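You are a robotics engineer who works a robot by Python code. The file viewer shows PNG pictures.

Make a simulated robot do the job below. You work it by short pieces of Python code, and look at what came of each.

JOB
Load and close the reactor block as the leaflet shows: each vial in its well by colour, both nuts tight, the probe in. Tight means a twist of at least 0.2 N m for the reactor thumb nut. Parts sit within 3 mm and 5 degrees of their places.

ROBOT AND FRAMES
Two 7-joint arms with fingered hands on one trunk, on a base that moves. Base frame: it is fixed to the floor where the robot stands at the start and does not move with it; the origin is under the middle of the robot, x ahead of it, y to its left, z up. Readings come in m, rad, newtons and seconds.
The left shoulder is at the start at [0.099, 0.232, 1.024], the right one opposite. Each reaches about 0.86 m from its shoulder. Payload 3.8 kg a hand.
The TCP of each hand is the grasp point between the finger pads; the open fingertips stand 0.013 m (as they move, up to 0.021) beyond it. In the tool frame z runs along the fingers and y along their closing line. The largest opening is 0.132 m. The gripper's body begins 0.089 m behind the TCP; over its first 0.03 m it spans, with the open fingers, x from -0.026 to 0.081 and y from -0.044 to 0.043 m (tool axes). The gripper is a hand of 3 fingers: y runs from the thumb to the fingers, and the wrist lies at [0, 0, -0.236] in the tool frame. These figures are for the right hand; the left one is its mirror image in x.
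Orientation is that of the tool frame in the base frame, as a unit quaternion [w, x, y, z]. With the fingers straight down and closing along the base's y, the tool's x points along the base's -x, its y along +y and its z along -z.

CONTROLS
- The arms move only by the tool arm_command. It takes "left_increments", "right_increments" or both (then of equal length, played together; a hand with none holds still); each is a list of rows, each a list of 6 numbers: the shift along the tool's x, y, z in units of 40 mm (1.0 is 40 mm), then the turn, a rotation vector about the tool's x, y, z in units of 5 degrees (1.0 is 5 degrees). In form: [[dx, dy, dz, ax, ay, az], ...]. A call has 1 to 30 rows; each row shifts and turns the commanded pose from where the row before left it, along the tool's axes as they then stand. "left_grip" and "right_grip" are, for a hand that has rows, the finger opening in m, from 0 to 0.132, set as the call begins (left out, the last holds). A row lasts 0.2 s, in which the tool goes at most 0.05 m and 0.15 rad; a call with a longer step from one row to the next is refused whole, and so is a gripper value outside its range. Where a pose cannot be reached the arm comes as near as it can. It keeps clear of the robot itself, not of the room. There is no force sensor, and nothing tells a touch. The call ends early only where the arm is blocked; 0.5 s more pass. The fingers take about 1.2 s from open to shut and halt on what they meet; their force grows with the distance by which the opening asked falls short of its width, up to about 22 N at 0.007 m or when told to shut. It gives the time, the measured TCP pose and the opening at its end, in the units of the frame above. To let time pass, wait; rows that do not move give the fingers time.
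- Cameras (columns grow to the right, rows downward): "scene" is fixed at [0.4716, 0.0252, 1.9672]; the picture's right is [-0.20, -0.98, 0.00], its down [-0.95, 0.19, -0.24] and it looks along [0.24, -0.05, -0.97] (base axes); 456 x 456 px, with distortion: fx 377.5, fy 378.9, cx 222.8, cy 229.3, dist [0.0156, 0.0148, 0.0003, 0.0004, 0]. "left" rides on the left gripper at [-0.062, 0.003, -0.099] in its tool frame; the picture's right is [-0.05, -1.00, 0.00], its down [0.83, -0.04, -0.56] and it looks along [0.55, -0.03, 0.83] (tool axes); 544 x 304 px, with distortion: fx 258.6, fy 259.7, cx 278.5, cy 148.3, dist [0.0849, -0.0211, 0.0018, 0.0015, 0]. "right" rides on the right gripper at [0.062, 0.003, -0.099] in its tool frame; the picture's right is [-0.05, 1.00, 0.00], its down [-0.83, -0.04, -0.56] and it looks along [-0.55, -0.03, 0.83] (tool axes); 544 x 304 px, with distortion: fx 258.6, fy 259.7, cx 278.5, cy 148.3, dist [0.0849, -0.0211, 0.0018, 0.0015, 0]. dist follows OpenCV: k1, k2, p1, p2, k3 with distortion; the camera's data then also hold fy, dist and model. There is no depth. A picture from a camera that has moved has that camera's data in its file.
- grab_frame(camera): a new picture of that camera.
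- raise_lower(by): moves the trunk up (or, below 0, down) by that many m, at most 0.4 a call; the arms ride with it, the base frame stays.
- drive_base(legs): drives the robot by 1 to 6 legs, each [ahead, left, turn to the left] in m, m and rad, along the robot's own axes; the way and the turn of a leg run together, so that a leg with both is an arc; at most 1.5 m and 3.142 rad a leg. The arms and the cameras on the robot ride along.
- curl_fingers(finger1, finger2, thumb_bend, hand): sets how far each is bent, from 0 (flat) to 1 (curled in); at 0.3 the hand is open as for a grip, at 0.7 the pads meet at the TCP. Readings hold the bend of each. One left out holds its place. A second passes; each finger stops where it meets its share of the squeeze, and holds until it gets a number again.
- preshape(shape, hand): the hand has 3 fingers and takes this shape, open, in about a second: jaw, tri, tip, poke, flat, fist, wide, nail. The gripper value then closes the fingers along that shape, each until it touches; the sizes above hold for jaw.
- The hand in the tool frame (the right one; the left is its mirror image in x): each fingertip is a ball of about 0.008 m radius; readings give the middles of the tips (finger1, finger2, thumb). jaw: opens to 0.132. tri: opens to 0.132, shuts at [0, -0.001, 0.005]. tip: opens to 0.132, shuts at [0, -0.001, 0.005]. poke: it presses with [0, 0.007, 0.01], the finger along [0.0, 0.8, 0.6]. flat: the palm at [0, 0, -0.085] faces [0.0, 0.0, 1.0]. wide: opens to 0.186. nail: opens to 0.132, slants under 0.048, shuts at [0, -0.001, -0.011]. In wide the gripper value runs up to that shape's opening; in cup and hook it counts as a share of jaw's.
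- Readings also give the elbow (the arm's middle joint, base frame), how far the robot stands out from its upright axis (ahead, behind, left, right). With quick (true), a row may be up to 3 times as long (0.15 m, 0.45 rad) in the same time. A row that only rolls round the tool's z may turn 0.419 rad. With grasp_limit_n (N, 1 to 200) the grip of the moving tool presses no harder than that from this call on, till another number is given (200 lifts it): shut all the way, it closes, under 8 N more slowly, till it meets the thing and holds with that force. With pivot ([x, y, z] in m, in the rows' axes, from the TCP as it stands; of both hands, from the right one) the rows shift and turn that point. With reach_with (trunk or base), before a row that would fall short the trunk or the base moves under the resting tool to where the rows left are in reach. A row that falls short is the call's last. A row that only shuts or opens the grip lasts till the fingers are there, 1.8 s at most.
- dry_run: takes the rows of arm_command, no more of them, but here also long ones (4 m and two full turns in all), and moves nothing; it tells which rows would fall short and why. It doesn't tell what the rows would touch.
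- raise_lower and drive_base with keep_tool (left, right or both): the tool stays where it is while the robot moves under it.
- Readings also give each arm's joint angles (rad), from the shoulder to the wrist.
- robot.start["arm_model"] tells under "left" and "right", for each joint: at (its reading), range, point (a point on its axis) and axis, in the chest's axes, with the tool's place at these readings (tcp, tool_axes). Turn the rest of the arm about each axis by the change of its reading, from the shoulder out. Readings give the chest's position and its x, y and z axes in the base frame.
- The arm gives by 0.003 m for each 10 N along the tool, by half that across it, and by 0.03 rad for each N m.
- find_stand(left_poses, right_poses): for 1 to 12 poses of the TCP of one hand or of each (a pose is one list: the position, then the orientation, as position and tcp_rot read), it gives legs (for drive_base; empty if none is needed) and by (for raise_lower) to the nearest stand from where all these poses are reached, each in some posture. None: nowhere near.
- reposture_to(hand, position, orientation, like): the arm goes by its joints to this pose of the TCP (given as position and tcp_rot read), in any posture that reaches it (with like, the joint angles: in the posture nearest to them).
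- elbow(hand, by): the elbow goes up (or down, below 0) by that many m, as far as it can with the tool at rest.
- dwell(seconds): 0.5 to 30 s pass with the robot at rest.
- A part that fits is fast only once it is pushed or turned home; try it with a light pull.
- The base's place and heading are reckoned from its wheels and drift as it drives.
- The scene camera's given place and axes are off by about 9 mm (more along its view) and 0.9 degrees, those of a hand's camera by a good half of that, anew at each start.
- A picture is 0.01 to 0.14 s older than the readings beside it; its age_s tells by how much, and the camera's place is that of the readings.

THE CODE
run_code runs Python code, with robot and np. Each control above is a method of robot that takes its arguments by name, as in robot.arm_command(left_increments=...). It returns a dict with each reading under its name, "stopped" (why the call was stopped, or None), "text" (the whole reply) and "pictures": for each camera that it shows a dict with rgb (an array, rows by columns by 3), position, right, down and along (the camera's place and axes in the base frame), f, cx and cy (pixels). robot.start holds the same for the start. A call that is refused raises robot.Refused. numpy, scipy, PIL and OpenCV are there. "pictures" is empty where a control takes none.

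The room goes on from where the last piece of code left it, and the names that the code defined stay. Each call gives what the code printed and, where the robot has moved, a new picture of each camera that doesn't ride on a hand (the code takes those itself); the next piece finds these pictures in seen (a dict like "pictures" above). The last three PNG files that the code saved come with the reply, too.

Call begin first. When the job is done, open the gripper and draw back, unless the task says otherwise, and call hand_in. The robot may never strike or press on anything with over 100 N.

Request:
begin()

```text
The code runs in /workdir/runs/start0.
t: 0.0
left_position: [0.4176, 0.1356, 1.073]
left_tcp_rot: [0.0, 0.001, 1.0, 0.0]
left_grip_width: 0.1317
left_shape: jaw
left_bend: [0.3, 0.3, 0.3]
left_fingertips: [[-0.0118, 0.0737, 0.0052], [0.0112, 0.0743, 0.0045], [0.0005, -0.0751, 0.0038]]
left_joint angles: [2.48, 1.147, -1.049, 1.777, -0.991, 2.011, -0.192]
left_elbow: [0.3457, 0.3894, 1.1685]
right_position: [0.2719, -0.1373, 1.1562]
right_tcp_rot: [0.0, 0.0, 1.0, 0.0]
right_grip_width: 0.1316
right_shape: jaw
right_bend: [0.3, 0.3, 0.3]
right_fingertips: [[0.0114, 0.0734, 0.0049], [-0.0115, 0.0737, 0.005], [0.0, -0.075, 0.0037]]
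right_joint angles: [2.896, 1.216, -1.122, 1.883, 2.583, -2.011, 0.073]
right_elbow: [0.2747, -0.3981, 1.244]
trunk travel left (down, up): [-0.311, 0.171]
robot x, y, heading: [-0.0017, -0.0037, -0.001]
stands out: [0.505, 0.287, 0.461, 0.467]
chest position: [0.0537, -0.0006, 1.0108]
chest axes: [[0.8492, 0.0, -0.5281], [0.0, 1.0, 0.0], [0.5281, 0.0, 0.8492]]
at 0 s; pictures: scene
```

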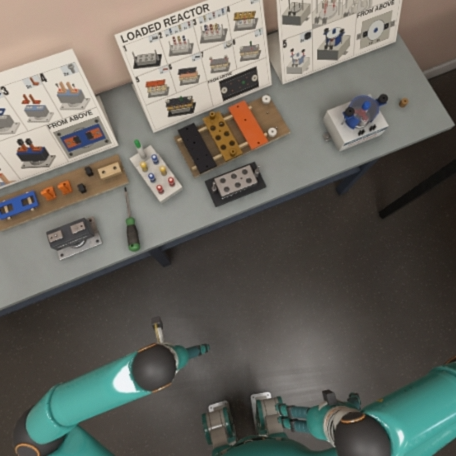

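```python
import numpy as np, cv2, json
from PIL import Image
s=robot.start
print(s.keys())
print(s['text'])
for k,v in s['pictures'].items():
    print(k,{a:b for a,b in v.items() if a!='rgb'})
print(json.dumps(s['arm_model'],default=str))
im=Image.fromarray(s['pictures']['scene']['rgb'])
im.crop((100,0,330,230)).resize((1150,1150),Image.LANCZOS).save('a.png')
```

```text
dict_keys(['stopped', 'text', 't', 'left_position', 'left_tcp_rot', 'left_grip_width', 'left_shape', 'left_bend', 'left_fingertips', 'left_joint angles', 'left_elbow', 'right_position', 'right_tcp_rot', 'right_grip_width', 'right_shape', 'right_bend', 'right_fingertips', 'right_joint angles', 'right_elbow', 'trunk travel left (down, up)', 'robot x, y, heading', 'stands out', 'chest position', 'chest axes', 'pictures', 'arm_model'])
t: 0.0
left_position: [0.4176, 0.1356, 1.073]
left_tcp_rot: [0.0, 0.001, 1.0, 0.0]
left_grip_width: 0.1317
left_shape: jaw
left_bend: [0.3, 0.3, 0.3]
left_fingertips: [[-0.0118, 0.0737, 0.0052], [0.0112, 0.0743, 0.0045], [0.0005, -0.0751, 0.0038]]
left_joint angles: [2.48, 1.147, -1.049, 1.777, -0.991, 2.011, -0.192]
left_elbow: [0.3457, 0.3894, 1.1685]
right_position: [0.2719, -0.1373, 1.1562]
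right_tcp_rot: [0.0, 0.0, 1.0, 0.0]
right_grip_width: 0.1316
right_shape: jaw
right_bend: [0.3, 0.3, 0.3]
right_fingertips: [[0.0114, 0.0734, 0.0049], [-0.0115, 0.0737, 0.005], [0.0, -0.075, 0.0037]]
right_joint angles: [2.896, 1.216, -1.122, 1.883, 2.583, -2.011, 0.073]
right_elbow: [0.2747, -0.3981, 1.244]
trunk travel left (down, up): [-0.311, 0.171]
robot x, y, heading: [-0.0017, -0.0037, -0.001]
stands out: [0.505, 0.287, 0.461, 0.467]
chest position: [0.0537, -0.0006, 1.0108]
chest axes: [[0.8492, 0.0, -0.5281], [0.0, 1.0, 0.0], [0.5281, 0.0, 0.8492]]
scene {'position': array([0.4716, 0.0252, 1.9672]), 'right': array([-0.1984, -0.9801,  0.    ]), 'down': array([-0.9503,  0.1924, -0.2448]), 'along': array([ 0.24  , -0.0486, -0.9696]), 'f': 377.5, 'cx': 222.8, 'cy': 229.3, 'fy': 378.9, 'dist': array([0.0156, 0.0148, 0.0003, 0.0004, 0.    ]), 'model': 'radial', 'age_s': 0.093}
right {'position': array([ 0.2081, -0.1345,  1.2553]), 'right': array([5.230e-02, 9.986e-01, 9.000e-04]), 'down': array([ 0.8298, -0.0439,  0.5564]), 'along': array([ 0.5557, -0.0284, -0.831 ]), 'f': 258.6, 'cx': 278.5, 'cy': 148.3, 'fy': 259.7, 'dist': array([ 0.0849, -0.0211,  0.0018,  0.0015,  0.    ]), 'model': 'radial', 'age_s': 0.117}
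left {'position': array([0.4796, 0.1415, 1.1725]), 'right': array([ 5.150e-02, -9.987e-01, -5.000e-04]), 'down': array([-0.8313, -0.0431,  0.5542]), 'along': array([-0.5536, -0.0281, -0.8323]), 'f': 258.6, 'cx': 278.5, 'cy': 148.3, 'fy': 259.7, 'dist': array([ 0.0849, -0.0211,  0.0018,  0.0015,  0.    ]), 'model': 'radial', 'age_s': 0.092}
{"left": {"at": [2.48099, 1.14703, -1.04929, 1.7764, -0.99222, 2.00992, -0.19216], "range": [[-1.15192, 2.96706], [-0.40143, 2.56563], [-2.56563, 2.56563], [0.03491, 2.51327], [-2.86234, 2.86234], [-2.00713, 2.00713], [-3.00197, 3.00197]], "point": [[0.02, 0.1739, 0.0], [0.0325, 0.2321, 0.0349], [0.0718, 0.2864, 0.1046], [0.1637, 0.3897, 0.2854], [0.1681, 0.3166, 0.3531], [0.1523, 0.1368, 0.4446], [0.1814, 0.1368, 0.3979]], "axis": [[0.0, -0.9553, -0.2955], [-0.7896, -0.1813, 0.5862], [-0.4064, -0.5613, -0.721], [0.9137, -0.2451, -0.3242], [0.0778, 0.8885, -0.4523], [0.8336, 0.1909, 0.5183], [-0.528, 0.0001, 0.8492]], "slides": [false, false, false, false, false, false, false], "tcp": [0.2771, 0.1367, 0.2439], "tool_axes": [[-0.8492, 0.0001, -0.528], [0.0001, 1.0, 0.0], [0.528, -0.0001, -0.8492]]}, "right": {"at": [2.89568, 1.21615, -1.1219, 1.88286, 2.58379, -2.00992, 0.0733], "range": [[-1.15192, 2.96706], [-0.40143, 2.56563], [-2.56563, 2.56563], [0.03491, 2.51327], [-2.86234, 2.86234], [-2.00713, 2.00713], [-3.00197, 3.00197]], "point": [[0.02, -0.1739, 0.0], [0.025, -0.231, 0.0384], [0.0393, -0.2875, 0.1156], [0.0655, -0.3966, 0.3136], [0.0407, -0.3202, 0.3727], [-0.0161, -0.1375, 0.4388], [0.0129, -0.1375, 0.3921]], "axis": [[0.0, -0.9553, 0.2955], [0.9699, -0.0719, -0.2326], [0.1483, -0.5833, 0.7986], [-0.9576, -0.2863, -0.0313], [-0.2805, 0.9025, 0.3268], [0.847, 0.0727, 0.5265], [0.5279, 0.0004, -0.8493]], "slides": [false, false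, false, false, false, false, false], "tcp": [0.1087, -0.1374, 0.2381], "tool_axes": [[-0.8493, 0.0005, -0.5279], [0.0002, 1.0, 0.0006], [0.5279, 0.0004, -0.8493]]}}
at 0 s; pictures: a.png
```

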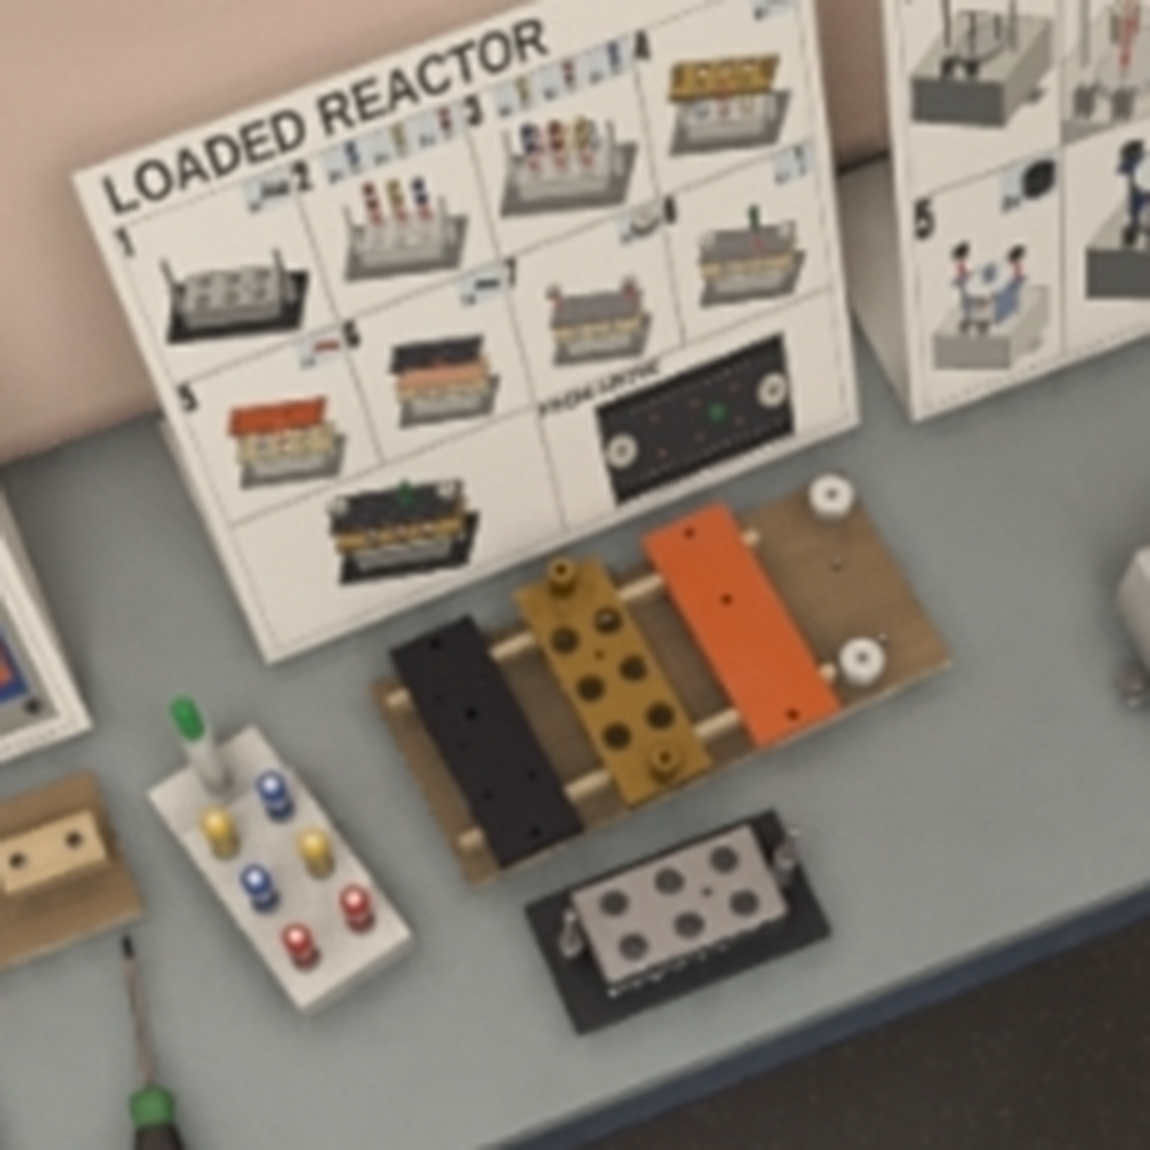

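```python
from scipy.spatial.transform import Rotation as Rot
import time
np.set_printoptions(precision=4,suppress=True,linewidth=160)
def Kd(p):
    return np.array([[p['f'],0,p['cx']],[0,p.get('fy',p['f']),p['cy']],[0,0,1.]]),np.array(p['dist'],float)
def Rc(p): return np.array([p['right'],p['down'],p['along']]).T
def ray(p,u,v):
    K,d=Kd(p)
    x=cv2.undistortPoints(np.array([[[u,v]]],float),K,d)[0,0]
    r=Rc(p)@np.array([x[0],x[1],1.]); return r/np.linalg.norm(r)
def onz(p,u,v,z):
    r=ray(p,u,v); o=np.array(p['position']); return o+r*(z-o[2])/r[2]
def proj(p,X):
    K,d=Kd(p); X=np.atleast_2d(np.array(X,float))
    Xc=(X-np.array(p['position']))@Rc(p)
    return cv2.projectPoints(Xc,np.zeros(3),np.zeros(3),K,d)[0][:,0]
def tri(obs):
    A=np.zeros((3,3));b=np.zeros(3)
    for p,u,v in obs:
        r=ray(p,u,v);M=np.eye(3)-np.outer(r,r);A+=M;b+=M@np.array(p['position'])
    X=np.linalg.solve(A,b)
    return X,[np.round(proj(p,X)[0]-[u,v],1) for p,u,v in obs]
sc=robot.start['pictures']['scene']
for z in (0.75,0.85,0.95):
    print(z)
    for n,(u,v) in dict(edgeL=(0,308),edgeM=(228,217),edgeR=(452,127),block=(236,182),rack=(156,173),nut1=(266,99),nut2=(272,132),leafL=(154,132),leafR=(272,84)).items():
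        print('  ',n,onz(sc,u,v,z))
for n,(u,v) in dict(leg1=(166,264),leg2=(340,192)).items(): print(n,onz(sc,u,v,0))
Image.fromarray(sc['rgb']).resize((1368,1368),Image.LANCZOS).save('a.png')
Image.fromarray(np.vstack([robot.start['pictures'][k]['rgb'] for k in('left','right')])).save('b.png')
```

```text
0.75
   edgeL [0.6631 0.6996 0.75  ]
   edgeM [ 0.811  -0.0613  0.75  ]
   edgeR [ 0.9764 -0.9026  0.75  ]
   block [ 0.9274 -0.1133  0.75  ]
   rack [1.0145 0.1506 0.75  ]
   nut1 [ 1.2186 -0.2861  0.75  ]
   nut2 [ 1.0862 -0.2775  0.75  ]
   leafL [1.1694 0.1332 0.75  ]
   leafR [ 1.2743 -0.3215  0.75  ]
0.85
   edgeL [0.6474 0.6442 0.85  ]
   edgeM [ 0.7831 -0.0542  0.85  ]
   edgeR [ 0.9349 -0.8264  0.85  ]
   block [ 0.89   -0.1019  0.85  ]
   rack [0.9699 0.1403 0.85  ]
   nut1 [ 1.1572 -0.2605  0.85  ]
   nut2 [ 1.0358 -0.2526  0.85  ]
   leafL [1.112  0.1243 0.85  ]
   leafR [ 1.2083 -0.293   0.85  ]
0.95
   edgeL [0.6316 0.5888 0.95  ]
   edgeM [ 0.7552 -0.0471  0.95  ]
   edgeR [ 0.8934 -0.7502  0.95  ]
   block [ 0.8525 -0.0906  0.95  ]
   rack [0.9253 0.13   0.95  ]
   nut1 [ 1.0958 -0.235   0.95  ]
   nut2 [ 0.9853 -0.2277  0.95  ]
   leafL [1.0547 0.1155 0.95  ]
   leafR [ 1.1424 -0.2645  0.95  ]
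leg1 [0.8342 0.2561 0.    ]
leg2 [ 1.0373 -0.747   0.    ]
at 0 s; pictures: a.png, b.png
```

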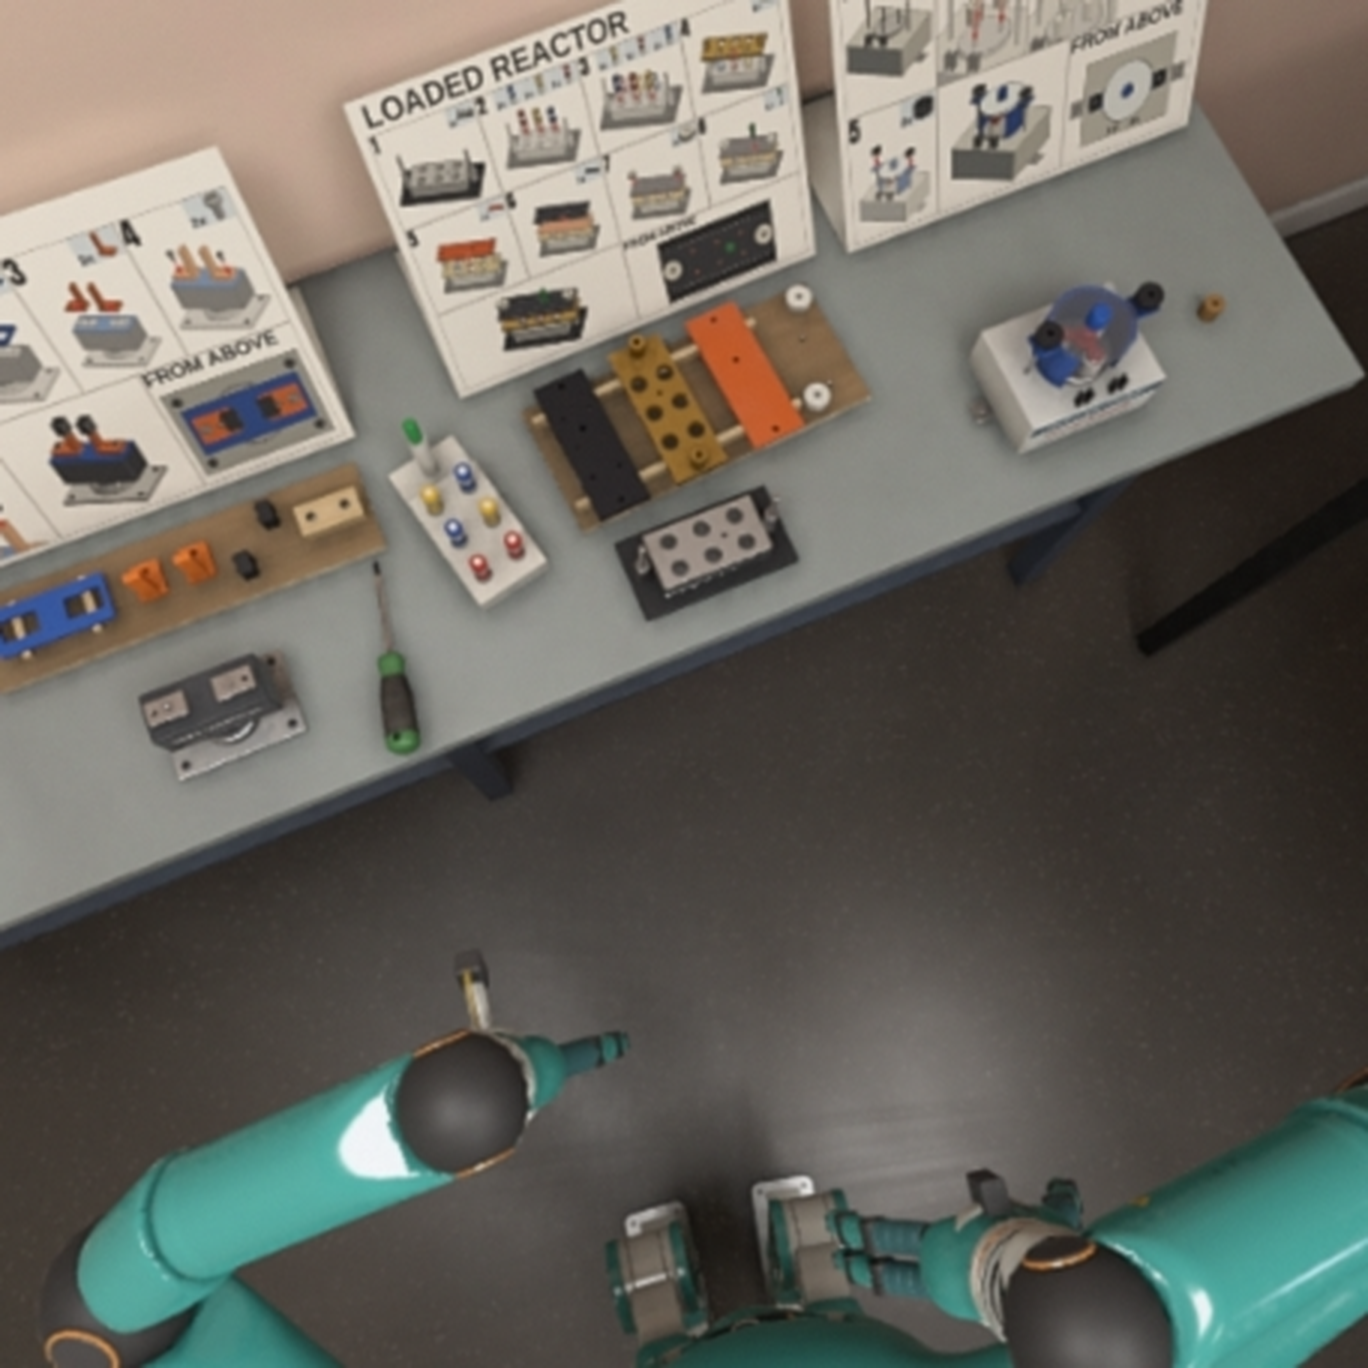

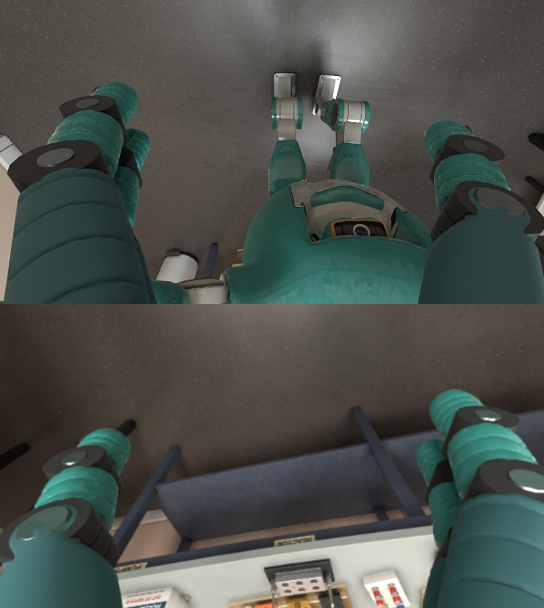

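```python
rp=robot.start['pictures']['right']
def crop(p,x0,y0,x1,y1,s=4,name='a.png',grid=True,rot=False):
    im=p['rgb'] if isinstance(p,dict) else p
    c=cv2.resize(im[y0:y1,x0:x1],None,fx=s,fy=s,interpolation=cv2.INTER_CUBIC).copy()
    if grid:
        st=10 if s>=6 else 20
        for x in range((x0//st+1)*st,x1,st):
            X=int((x-x0+.5)*s); cv2.line(c,(X,0),(X,8),(255,255,0),1); cv2.putText(c,str(x),(X-12,20),0,0.4,(255,255,0),1)
        for y in range((y0//st+1)*st,y1,st):
            Y=int((y-y0+.5)*s); cv2.line(c,(0,Y),(8,Y),(255,255,0),1); cv2.putText(c,str(y),(10,Y+4),0,0.4,(255,255,0),1)
    if rot: c=c[::-1,::-1]
    if name: Image.fromarray(c).save(name)
    return c
crop(rp,220,220,420,304,6,'a.png'); crop(sc,190,140,290,220,8,'b.png');
```

```text
at 0 s; pictures: a.png, b.png
```

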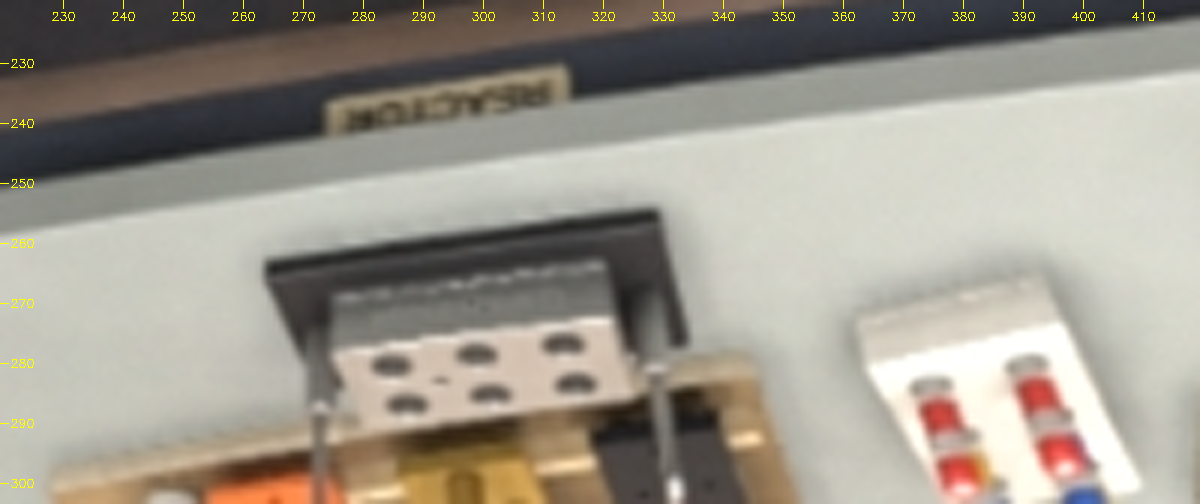

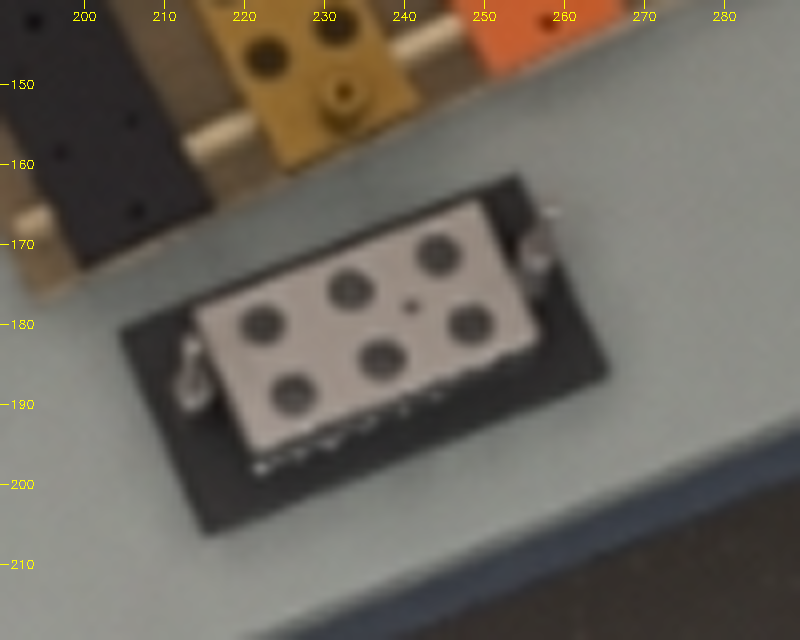

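```python
for a,b in [((226.2,188.7),(313.3,276.8)),((237.2,184.3),(298.7,278.5)),((248.3,180),(284.7,280.3)),((222.2,180),(315.3,283.3)),((244.2,171.3),(287.2,286.8)),((215,206.3),(329,254.7)),((265.7,186.5),(263.7,263))]:
    print(tri([(sc,*a),(rp,*b)]))
```

```text
(array([ 0.869 , -0.0722,  0.8686]), [array([ 2. , -0.8]), array([ 2.4, -0.7])])
(array([ 0.8765, -0.1093,  0.8677]), [array([ 2.2, -0.8]), array([ 2.7, -0.7])])
(array([ 0.8833, -0.1462,  0.8676]), [array([ 2.3, -0.8]), array([ 2.7, -0.7])])
(array([ 0.8997, -0.066 ,  0.8679]), [array([ 2. , -0.9]), array([ 2.5, -0.7])])
(array([ 0.9142, -0.1403,  0.8673]), [array([ 2.4, -0.8]), array([ 2.8, -0.7])])
(array([ 0.8318, -0.028 ,  0.8327]), [array([ 1.7, -0.8]), array([ 2.1, -0.6])])
(array([ 0.8643, -0.2018,  0.83  ]), [array([ 2.3, -0.7]), array([ 2.7, -0.6])])
at 0 s; pictures: none, as the robot has not moved
```

```python
H=0.193
def Rdown(a):
    return np.array([[np.cos(a),np.sin(a),0],[np.sin(a),-np.cos(a),0],[0,0,-1.]]).T
def q_of(R):
    q=Rot.from_matrix(R).as_quat(); return [float(q[3]),float(q[0]),float(q[1]),float(q[2])]
def R_of(q): return Rot.from_quat([q[1],q[2],q[3],q[0]]).as_matrix()
print(onz(sc,219,403,0.03),onz(sc,262,394,0.03),onz(sc,218,412,0.45))
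L=[[0.97,0.14,0.89]+q_of(Rdown(H)),[0.89,-0.1,0.9]+q_of(Rdown(H)),[0.89,-0.1,1.0]+q_of(Rdown(H))]
Rr=[[1.16,-0.26,0.85]+q_of(Rdown(H+np.pi)),[0.89,-0.1,0.9]+q_of(Rdown(H+np.pi/2)),[0.89,-0.1,1.0]+q_of(Rdown(H+np.pi/2)),[1.02,-0.0,0.86]+q_of(Rdown(H+np.pi))]
r=robot.find_stand(left_poses=L,right_poses=Rr); print(r['text'])
```

```text
[0.128  0.1132 0.03  ] [ 0.126  -0.0948  0.03  ] [0.1736 0.1037 0.45  ]
legs: [[0.525, -0.075, 0.0], [0.0, 0.0, 0.262]]
by: 0.0
at 0 s; pictures: scene
```

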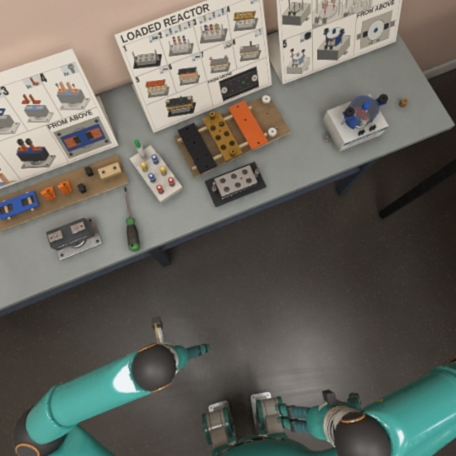

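```python
r=robot.drive_base(legs=[[0.20,-0.215,0.0],[0,0,H],[0.305,0,0]])
print(r['text'])
```

```text
t: 5.3
left_position: [0.892, 0.0575, 1.0719]
left_tcp_rot: [0.001, -0.094, 0.996, 0.0]
left_grip_width: 0.1317
left_shape: jaw
left_bend: [0.3, 0.3, 0.3]
left_fingertips: [[-0.0118, 0.0737, 0.0052], [0.0112, 0.0743, 0.0045], [0.0005, -0.0751, 0.0038]]
left_joint angles: [2.48, 1.147, -1.049, 1.777, -0.993, 2.011, -0.192]
left_elbow: [0.7694, 0.2913, 1.1681]
right_position: [0.7999, -0.24, 1.1559]
right_tcp_rot: [0.0, -0.093, 0.996, 0.0]
right_grip_width: 0.1316
right_shape: jaw
right_bend: [0.3, 0.3, 0.3]
right_fingertips: [[0.0114, 0.0734, 0.0049], [-0.0115, 0.0737, 0.005], [0.0, -0.075, 0.0037]]
right_joint angles: [2.896, 1.216, -1.122, 1.883, 2.583, -2.011, 0.073]
right_elbow: [0.8518, -0.4957, 1.2438]
trunk travel left (down, up): [-0.311, 0.171]
robot x, y, heading: [0.506, -0.1551, 0.188]
stands out: [0.505, 0.287, 0.461, 0.467]
chest position: [0.5607, -0.1456, 1.012]
chest axes: [[0.8339, 0.1592, -0.5285], [-0.1875, 0.9823, 0.0], [0.5191, 0.0991, 0.849]]
at 5 s; pictures: scene
```

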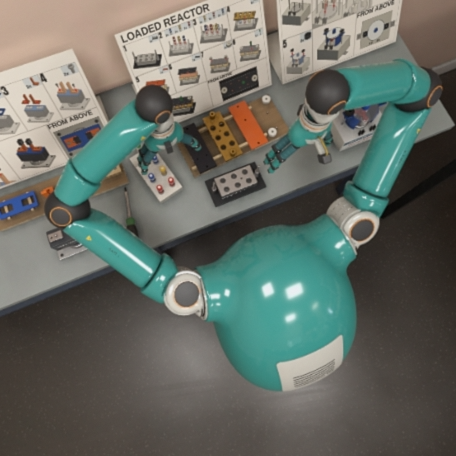

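```python
last=r
print(r['left_tcp_rot'],r['left_position'],type(r['left_position']))
def upd(r):
    global last
    if 'left_position' in r: last=r
    if r.get('stopped'): print('STOPPED:',r['stopped'])
    return r
def pose(h,r=None):
    r=r or last
    return np.array(r[h+'_position'],float),R_of(r[h+'_tcp_rot'])
def rows_to(p0,R0,p1,R1,step=0.03,astep=0.12,n=None):
    rv=Rot.from_matrix(R0.T@R1).as_rotvec()
    if n is None: n=max(1,int(np.ceil(max(np.linalg.norm(p1-p0)/step,np.linalg.norm(rv)/astep))))
    rows=[];R=R0.copy()
    for i in range(n):
        d=R.T@((p1-p0)/n)
        rows.append([float(x) for x in np.r_[d/0.04,rv/n/np.radians(5)]])
        R=R@Rot.from_rotvec(rv/n).as_matrix()
    return rows
pics={}
def snap(h,name=None):
    r=upd(robot.grab_frame(camera=h)); p=r['pictures'][h]
    if h!='scene':
        p['tp'],p['tR']=pose(h,r) if h+'_position' in r else pose(h)
    p['h']=h
    if name: pics[name]=p
    return p
r=robot.grab_frame(camera='right'); print(r.keys()); print(r['text'])
a=snap('right','r0');b=snap('left','l0')
Image.fromarray(cv2.resize(np.vstack([a['rgb'][::-1,::-1],b['rgb']]),None,fx=2,fy=2,interpolation=cv2.INTER_CUBIC)).save('a.png')
```

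```text
[0.001, -0.094, 0.996, 0.0] [0.892, 0.0575, 1.0719] <class 'list'>
dict_keys(['stopped', 'text', 'taken', 'pictures'])
taken
at 5 s; pictures: a.png
```

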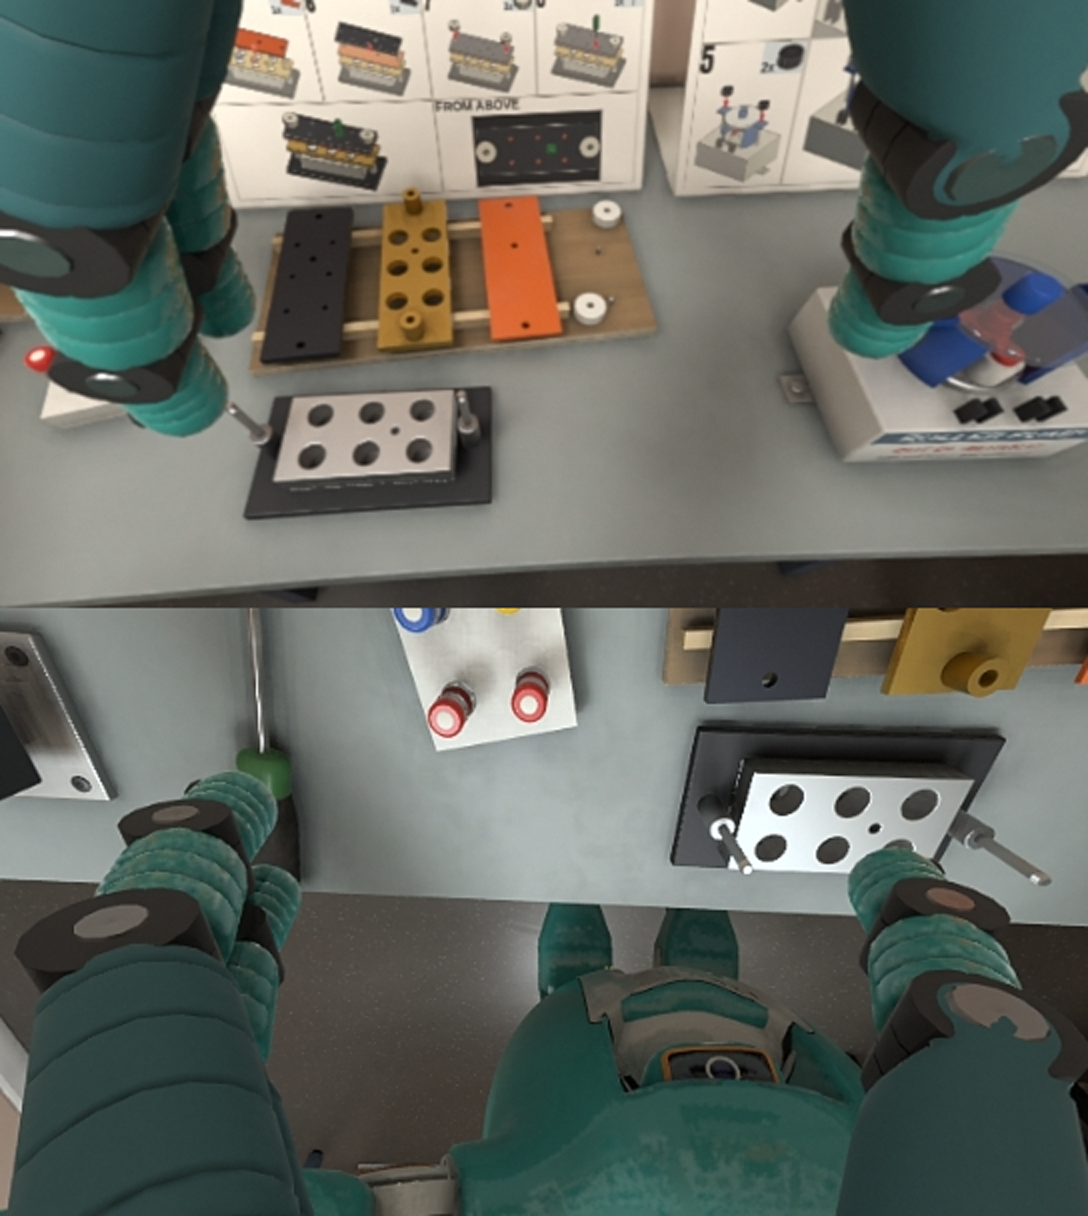

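```python
H=0.19
U=np.array([np.cos(H),np.sin(H),0]);V=np.array([-np.sin(H),np.cos(H),0]);Z=np.array([0,0,1.])
BM=np.array([U,V,Z]).T
def B(u,v,z): return BM@np.array([u,v,z])
def toB(p): return np.array(p)@BM
a=pics['r0']
def un2(x,y): return (543-(x-0.5)/2,303-(y-0.5)/2)
for s_,r_ in [((815/3,256/3),un2(641,188)),((730/3,247/3),un2(551,149)),((752/3,130/3),un2(596,22)),((471/3,252/3),un2(258,45)),((543/3,297/3),un2(339,128))]:
    X,e=tri([(sc,*s_),(a,*r_)]);print(toB(X),e)
```

```text
[ 1.1703 -0.5476  0.7801] [array([ 1.5, -1.1]), array([ 2.4, -1. ])]
[ 1.1821 -0.4347  0.8388] [array([ 0.4, -0.4]), array([ 0.7, -0.5])]
[ 1.2269 -0.4764  0.9574] [array([ 1.7, -1.3]), array([ 2.9, -1.5])]
[ 1.1969 -0.1472  0.9605] [array([-0.2,  0.5]), array([-0.5,  0.6])]
[ 1.1675 -0.2055  0.8891] [array([-0.2,  0.7]), array([-0.6,  0.8])]
at 5 s; pictures: none, as the robot has not moved
```

```python
def Rt(a,tilt=0,roll=0):
    # a: direction of tool x in bench frame (deg); tilt about tool y (deg); roll about tool x
    return Rdown(H+np.radians(a))@Rot.from_euler('y',tilt,degrees=True).as_matrix()@Rot.from_euler('x',roll,degrees=True).as_matrix()
def dry(h,p1,R1):
    p0,R0=pose(h); rows=rows_to(p0,R0,np.array(p1),R1)
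    if len(rows)>30: rows=rows_to(p0,R0,np.array(p1),R1,n=30)
    return robot.dry_run(**{h+'_increments':rows})['text']
def show(h):
    p,R=pose(h); Rb=BM.T@R
    print(h,'uvz',toB(p),'x',Rb[:,0],'z',Rb[:,2],'w',last[h+'_grip_width'],'j',last[h+'_joint angles'])
def go(h,p1,R1=None,grip=None,step=0.03,astep=0.12,n=None,quiet=False,**kw):
    p0,R0=pose(h); p1=np.array(p1,float)
    if R1 is None: R1=R0
    rows=rows_to(p0,R0,p1,R1,step,astep,n)
    while rows:
        k=dict(kw); k[h+'_increments']=rows[:30]; rows=rows[30:]
        if grip is not None: k[h+'_grip']=grip
        r=upd(robot.arm_command(**k))
        if r.get('stopped'): break
    p,R=pose(h)
    if not quiet: print(h,'at',toB(p),'err mm',np.round(toB(p-p1)*1000,1),'deg',np.round(np.degrees(Rot.from_matrix(R1.T@R).as_rotvec()),2),'w',last[h+'_grip_width'])
    return r
print(BM.T@Rt(180,-30))
print(dry('left',B(0.89,0.03,1.07),Rt(180)))
print(dry('right',B(1.13,-0.29,1.08),Rt(180,-30)))
```

```text
[[-0.866  0.     0.5  ]
 [ 0.     1.    -0.   ]
 [-0.5    0.    -0.866]]
every row is in reach
left fingertips at the last pose, as now bent (base frame): [[0.866, 0.272, 1.065], [0.842, 0.267, 1.065], [0.882, 0.123, 1.066]]
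every row is in reach
right fingertips at the last pose, as now bent (base frame): [[1.142, 0.001, 1.07], [1.162, 0.005, 1.082], [1.18, -0.144, 1.077]]
at 5 s; pictures: scene
```

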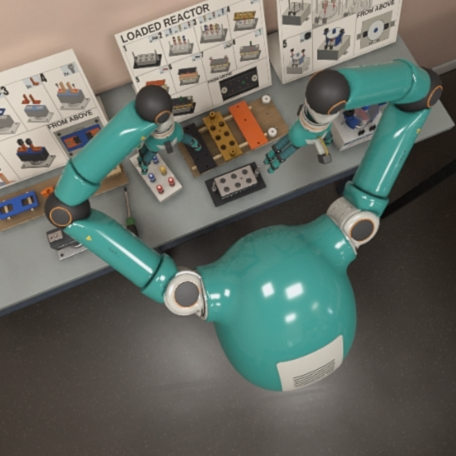

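```python
go('left',B(0.89,0.03,1.07),Rt(180))
go('right',B(1.10,-0.29,1.08),Rt(180,-30))
show('right')
a=snap('right','leaf1')
def view(p,name='a.png',s=2.5,rot=None):
    im=p['rgb']
    if rot is None: rot=(p['down']@U>0.3) or p['down'][2]>0.7
    if rot: im=im[::-1,::-1]
    Image.fromarray(cv2.resize(im,None,fx=s,fy=s,interpolation=cv2.INTER_CUBIC)).save(name)
view(a,rot=True)
```

```text
left at [0.889  0.0301 1.0688] err mm [-1.   0.1 -1.2] deg [ 0.12 -0.1   0.1 ] w 0.1317
right at [ 1.0989 -0.289   1.0794] err mm [-1.1  1.  -0.6] deg [ 0.05 -0.05 -0.06] w 0.1316
right uvz [ 1.0989 -0.289   1.0794] x [-0.8656 -0.0011 -0.5007] z [ 0.5007 -0.0009 -0.8656] w 0.1316 j [2.59, 0.82, -1.361, 1.332, 1.559, -1.618, -0.503]
at 10 s; pictures: scene, a.png
```

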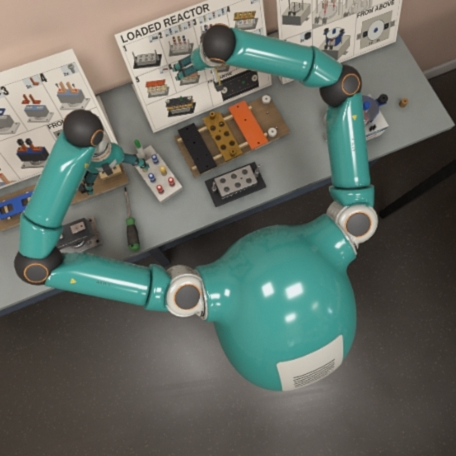

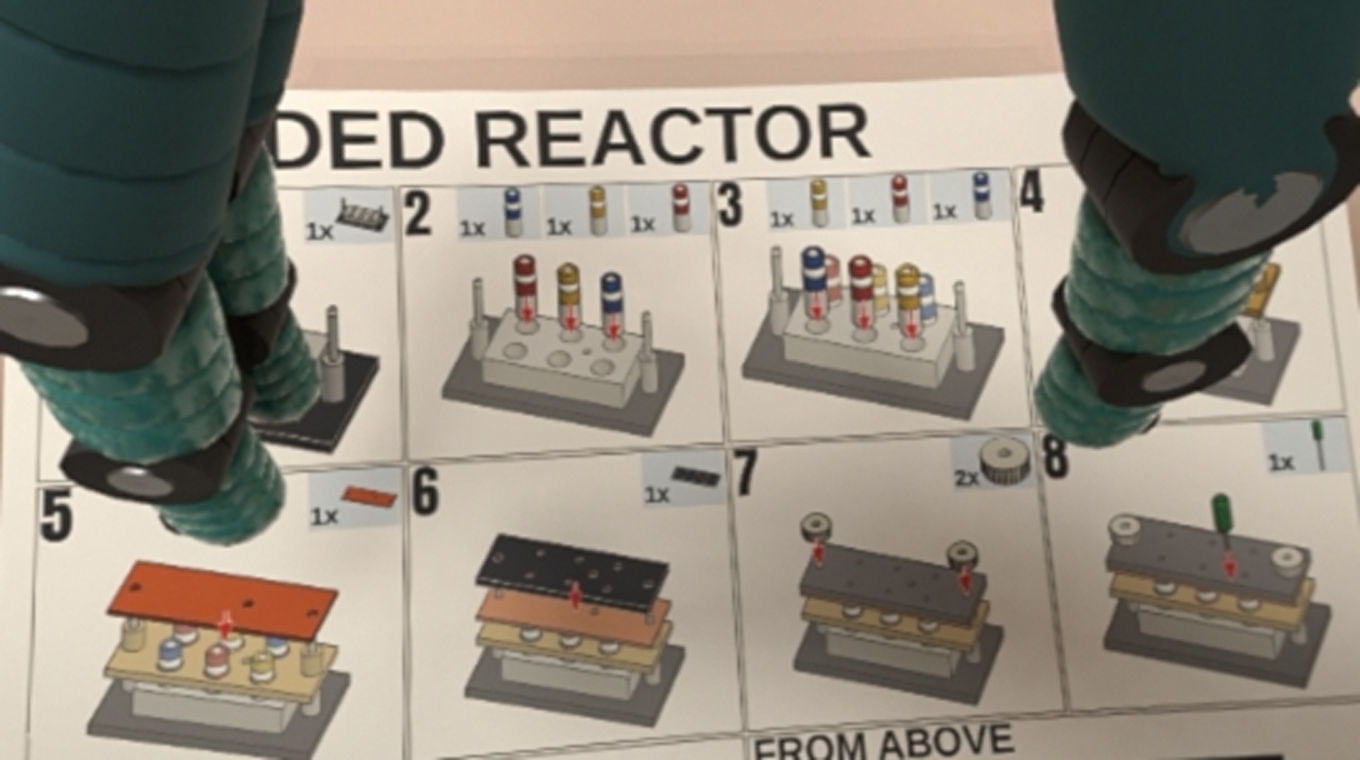

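```python
go('right',B(1.11,-0.42,1.07),Rt(180,-30))
a=snap('right','leaf2');view(a,'a.png',rot=True)
go('right',B(1.07,-0.30,0.96),Rt(180,-20))
a=snap('right','leaf3');view(a,'b.png',rot=True)
```

```text
right at [ 1.1116 -0.4214  1.0721] err mm [ 1.6 -1.4  2.1] deg [-0.06 -0.06 -0.04] w 0.1316
right at [ 1.0695 -0.2993  0.959 ] err mm [-0.5  0.7 -1. ] deg [0.19 0.12 0.14] w 0.1316
at 13 s; pictures: scene, a.png, b.png
```

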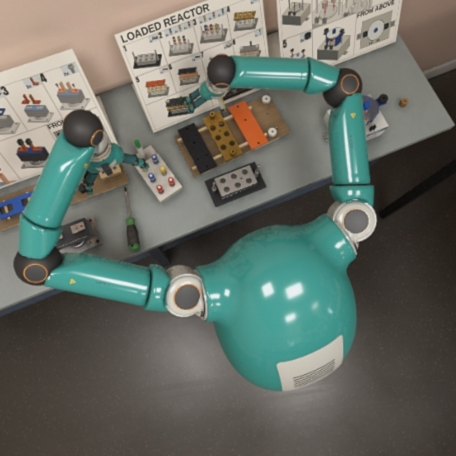

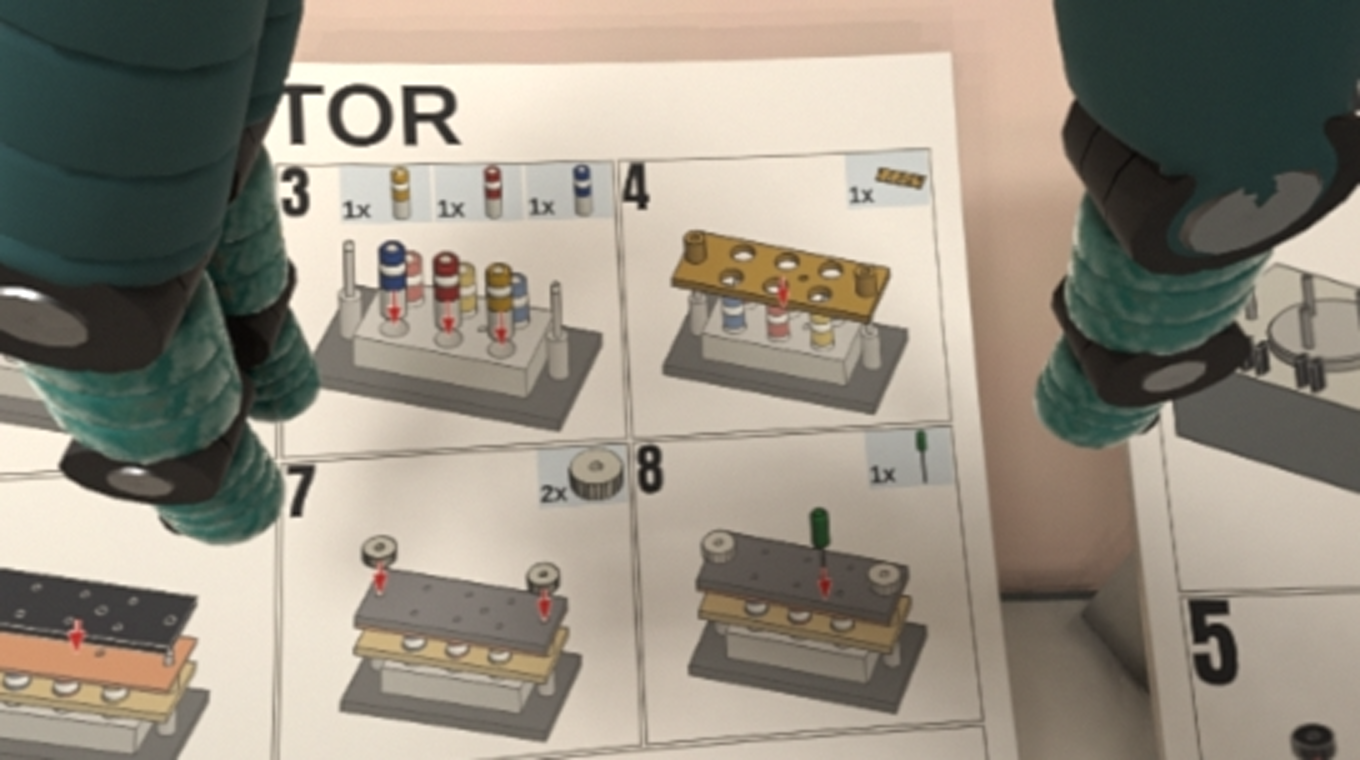

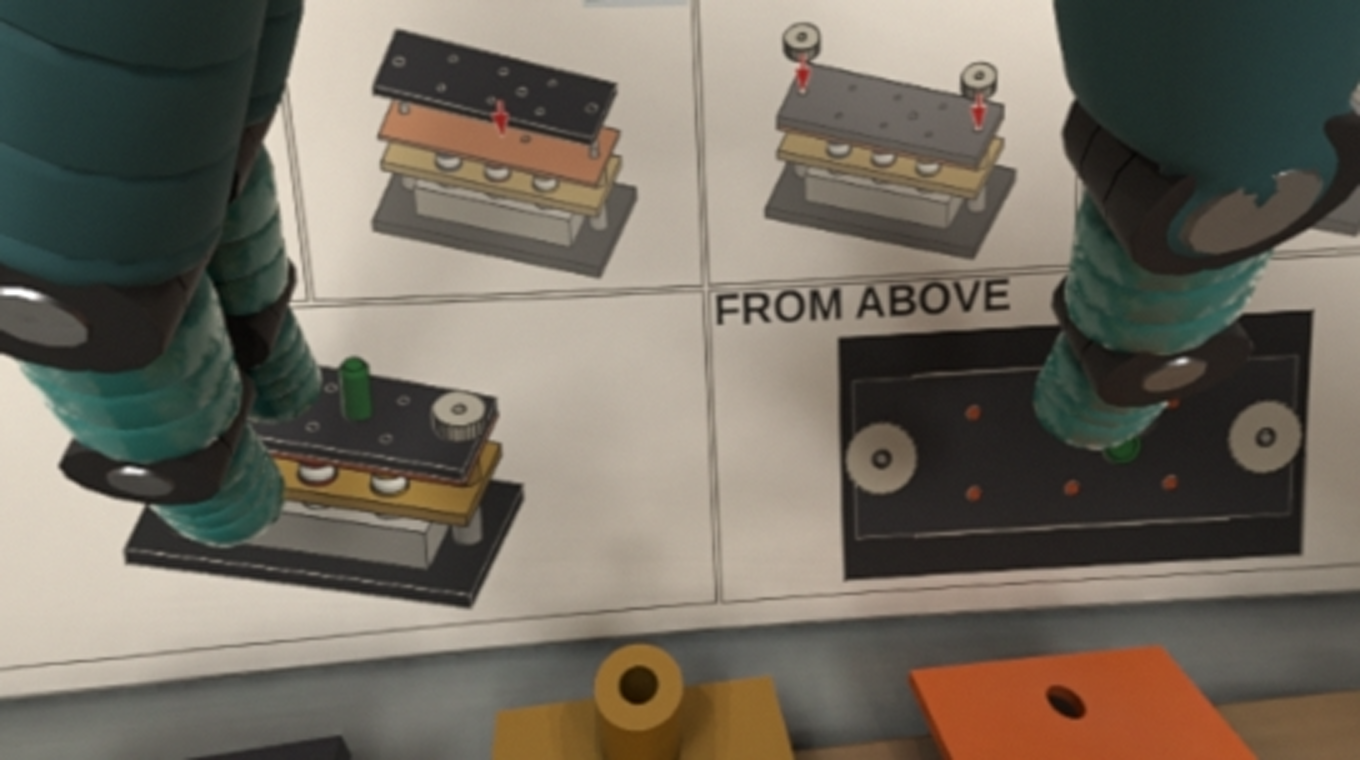

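```python
CAMT={'right':np.array([0.062,0.003,-0.099]),'left':np.array([-0.062,0.003,-0.099])}
def lookpose(h,target,R,dist,off=(0,0)):
    # TCP position so that the camera axis hits target at distance dist
    s=1 if h=='right' else -1
    al=np.array([-0.555*s,-0.028,0.831])
    return np.array(target)-R@(al*dist+CAMT[h]+np.array([off[0],off[1],0]))
blk=B(0.853,-0.275,0.868)
go('right',B(0.95,-0.29,1.03),Rt(180,0))
for i,(a_,t_,d_) in enumerate([(180,0,0.26),(180,15,0.25),(135,10,0.25),(90,10,0.25),(90,25,0.25),(225,10,0.25)]):
    R=Rt(a_,t_);p=lookpose('right',blk,R,d_,(0.02,0))
    print(i,toB(p),dry('right',p,R).split('\n')[0])
```

```text
right at [ 0.949  -0.2924  1.0306] err mm [-1.  -2.4  0.6] deg [-0.1  -0.12 -0.25] w 0.1316
0 [ 0.7907 -0.2707  0.9851] every row is in reach
1 [ 0.8263 -0.271   0.9877] every row is in reach
2 [ 0.8297 -0.246   0.985 ] every row is in reach
3 [ 0.857 -0.238  0.985] every row is in reach
4 [ 0.857  -0.2695  0.9905] every row is in reach
5 [ 0.824  -0.2983  0.985 ] every row is in reach
at 14 s; pictures: scene
```

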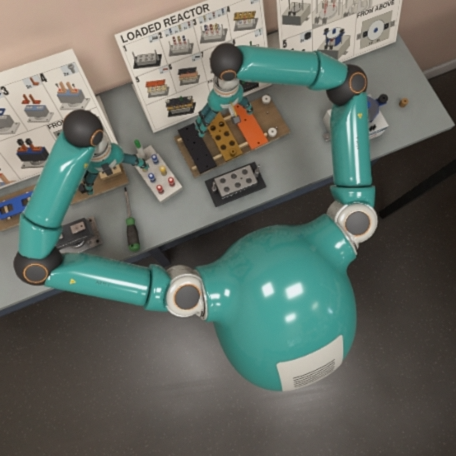

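```python
for r_,l_ in [((461,395),(1043,879)),((232,408),(747,869)),((466,424),(975,833)),((261,435),(722,829)),((395,430),(875,828)),((319,413),(787,799))]:
    X,e=tri([(pics['r0'],*un2(*r_)),(pics['l0'],(l_[0]-.5)/2,(l_[1]-608-.5)/2)]);print(toB(X),e)
```

```text
[ 0.823  -0.3483  0.9443] [array([-1.4,  1.9]), array([-4. ,  1.5])]
[ 0.822  -0.208   0.9453] [array([-2.3,  1.6]), array([-2.5,  1.8])]
[ 0.8233 -0.3473  0.8959] [array([-1.7,  2.3]), array([-4.2,  2. ])]
[ 0.8218 -0.2071  0.9001] [array([-2.3,  1.8]), array([-2.6,  2. ])]
[ 0.8227 -0.2958  0.8922] [array([-1.7,  1.9]), array([-3.1,  1.8])]
[ 0.8385 -0.2406  0.8938] [array([-2. ,  1.8]), array([-3. ,  2.1])]
at 14 s; pictures: none, as the robot has not moved
```

```python
blk=B(0.824,-0.277,0.89)
def sheet(ps,name='a.png',cols=2,s=1.25):
    ims=[cv2.resize(p['rgb'],None,fx=s,fy=s,interpolation=cv2.INTER_CUBIC) for p in ps]
    while len(ims)%cols: ims.append(np.zeros_like(ims[0]))
    Image.fromarray(np.vstack([np.hstack(ims[i:i+cols]) for i in range(0,len(ims),cols)])).save(name)
cal=[]
for i,(a_,t_,d_) in enumerate([(180,0,0.26),(180,18,0.25),(135,10,0.25),(90,5,0.25),(90,25,0.25),(225,10,0.25)]):
    R=Rt(a_,t_);p=lookpose('right',blk,R,d_,(0.02,0))
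    t=dry('right',p,R).split('\n')[0]
    if 'every row' not in t: print(i,t); continue
    go('right',p,R); cal.append(snap('right',f'cr{i}'))
sheet(cal); show('right')
```

```text
right at [ 0.763  -0.2715  1.0065] err mm [ 1.3  1.2 -0.6] deg [-0.02  0.23  0.22] w 0.1316
right at [ 0.8031 -0.2725  1.0116] err mm [-0.5  0.5  0.6] deg [-0.27 -0.11 -0.31] w 0.1316
right at [ 0.8006 -0.2474  1.006 ] err mm [-0.1  0.6 -1. ] deg [ 0.37 -0.04  0.5 ] w 0.1316
right at [ 0.8274 -0.2295  1.0046] err mm [-0.6  0.4  1.3] deg [-0.29  0.02 -0.5 ] w 0.1316
right at [ 0.8276 -0.2726  1.0123] err mm [-0.4 -1.1 -0.2] deg [-0.28  0.07  0.1 ] w 0.1316
right at [ 0.7955 -0.2999  1.0067] err mm [ 0.5  0.4 -0.3] deg [-0.18  0.42 -0.19] w 0.1316
right uvz [ 0.7955 -0.2999  1.0067] x [-0.6931 -0.6978  0.1808] z [-0.1301 -0.1256 -0.9835] w 0.1316 j [2.519, 0.894, -1.159, 1.955, 2.293, -1.84, -0.616]
at 26 s; pictures: scene, a.png
```

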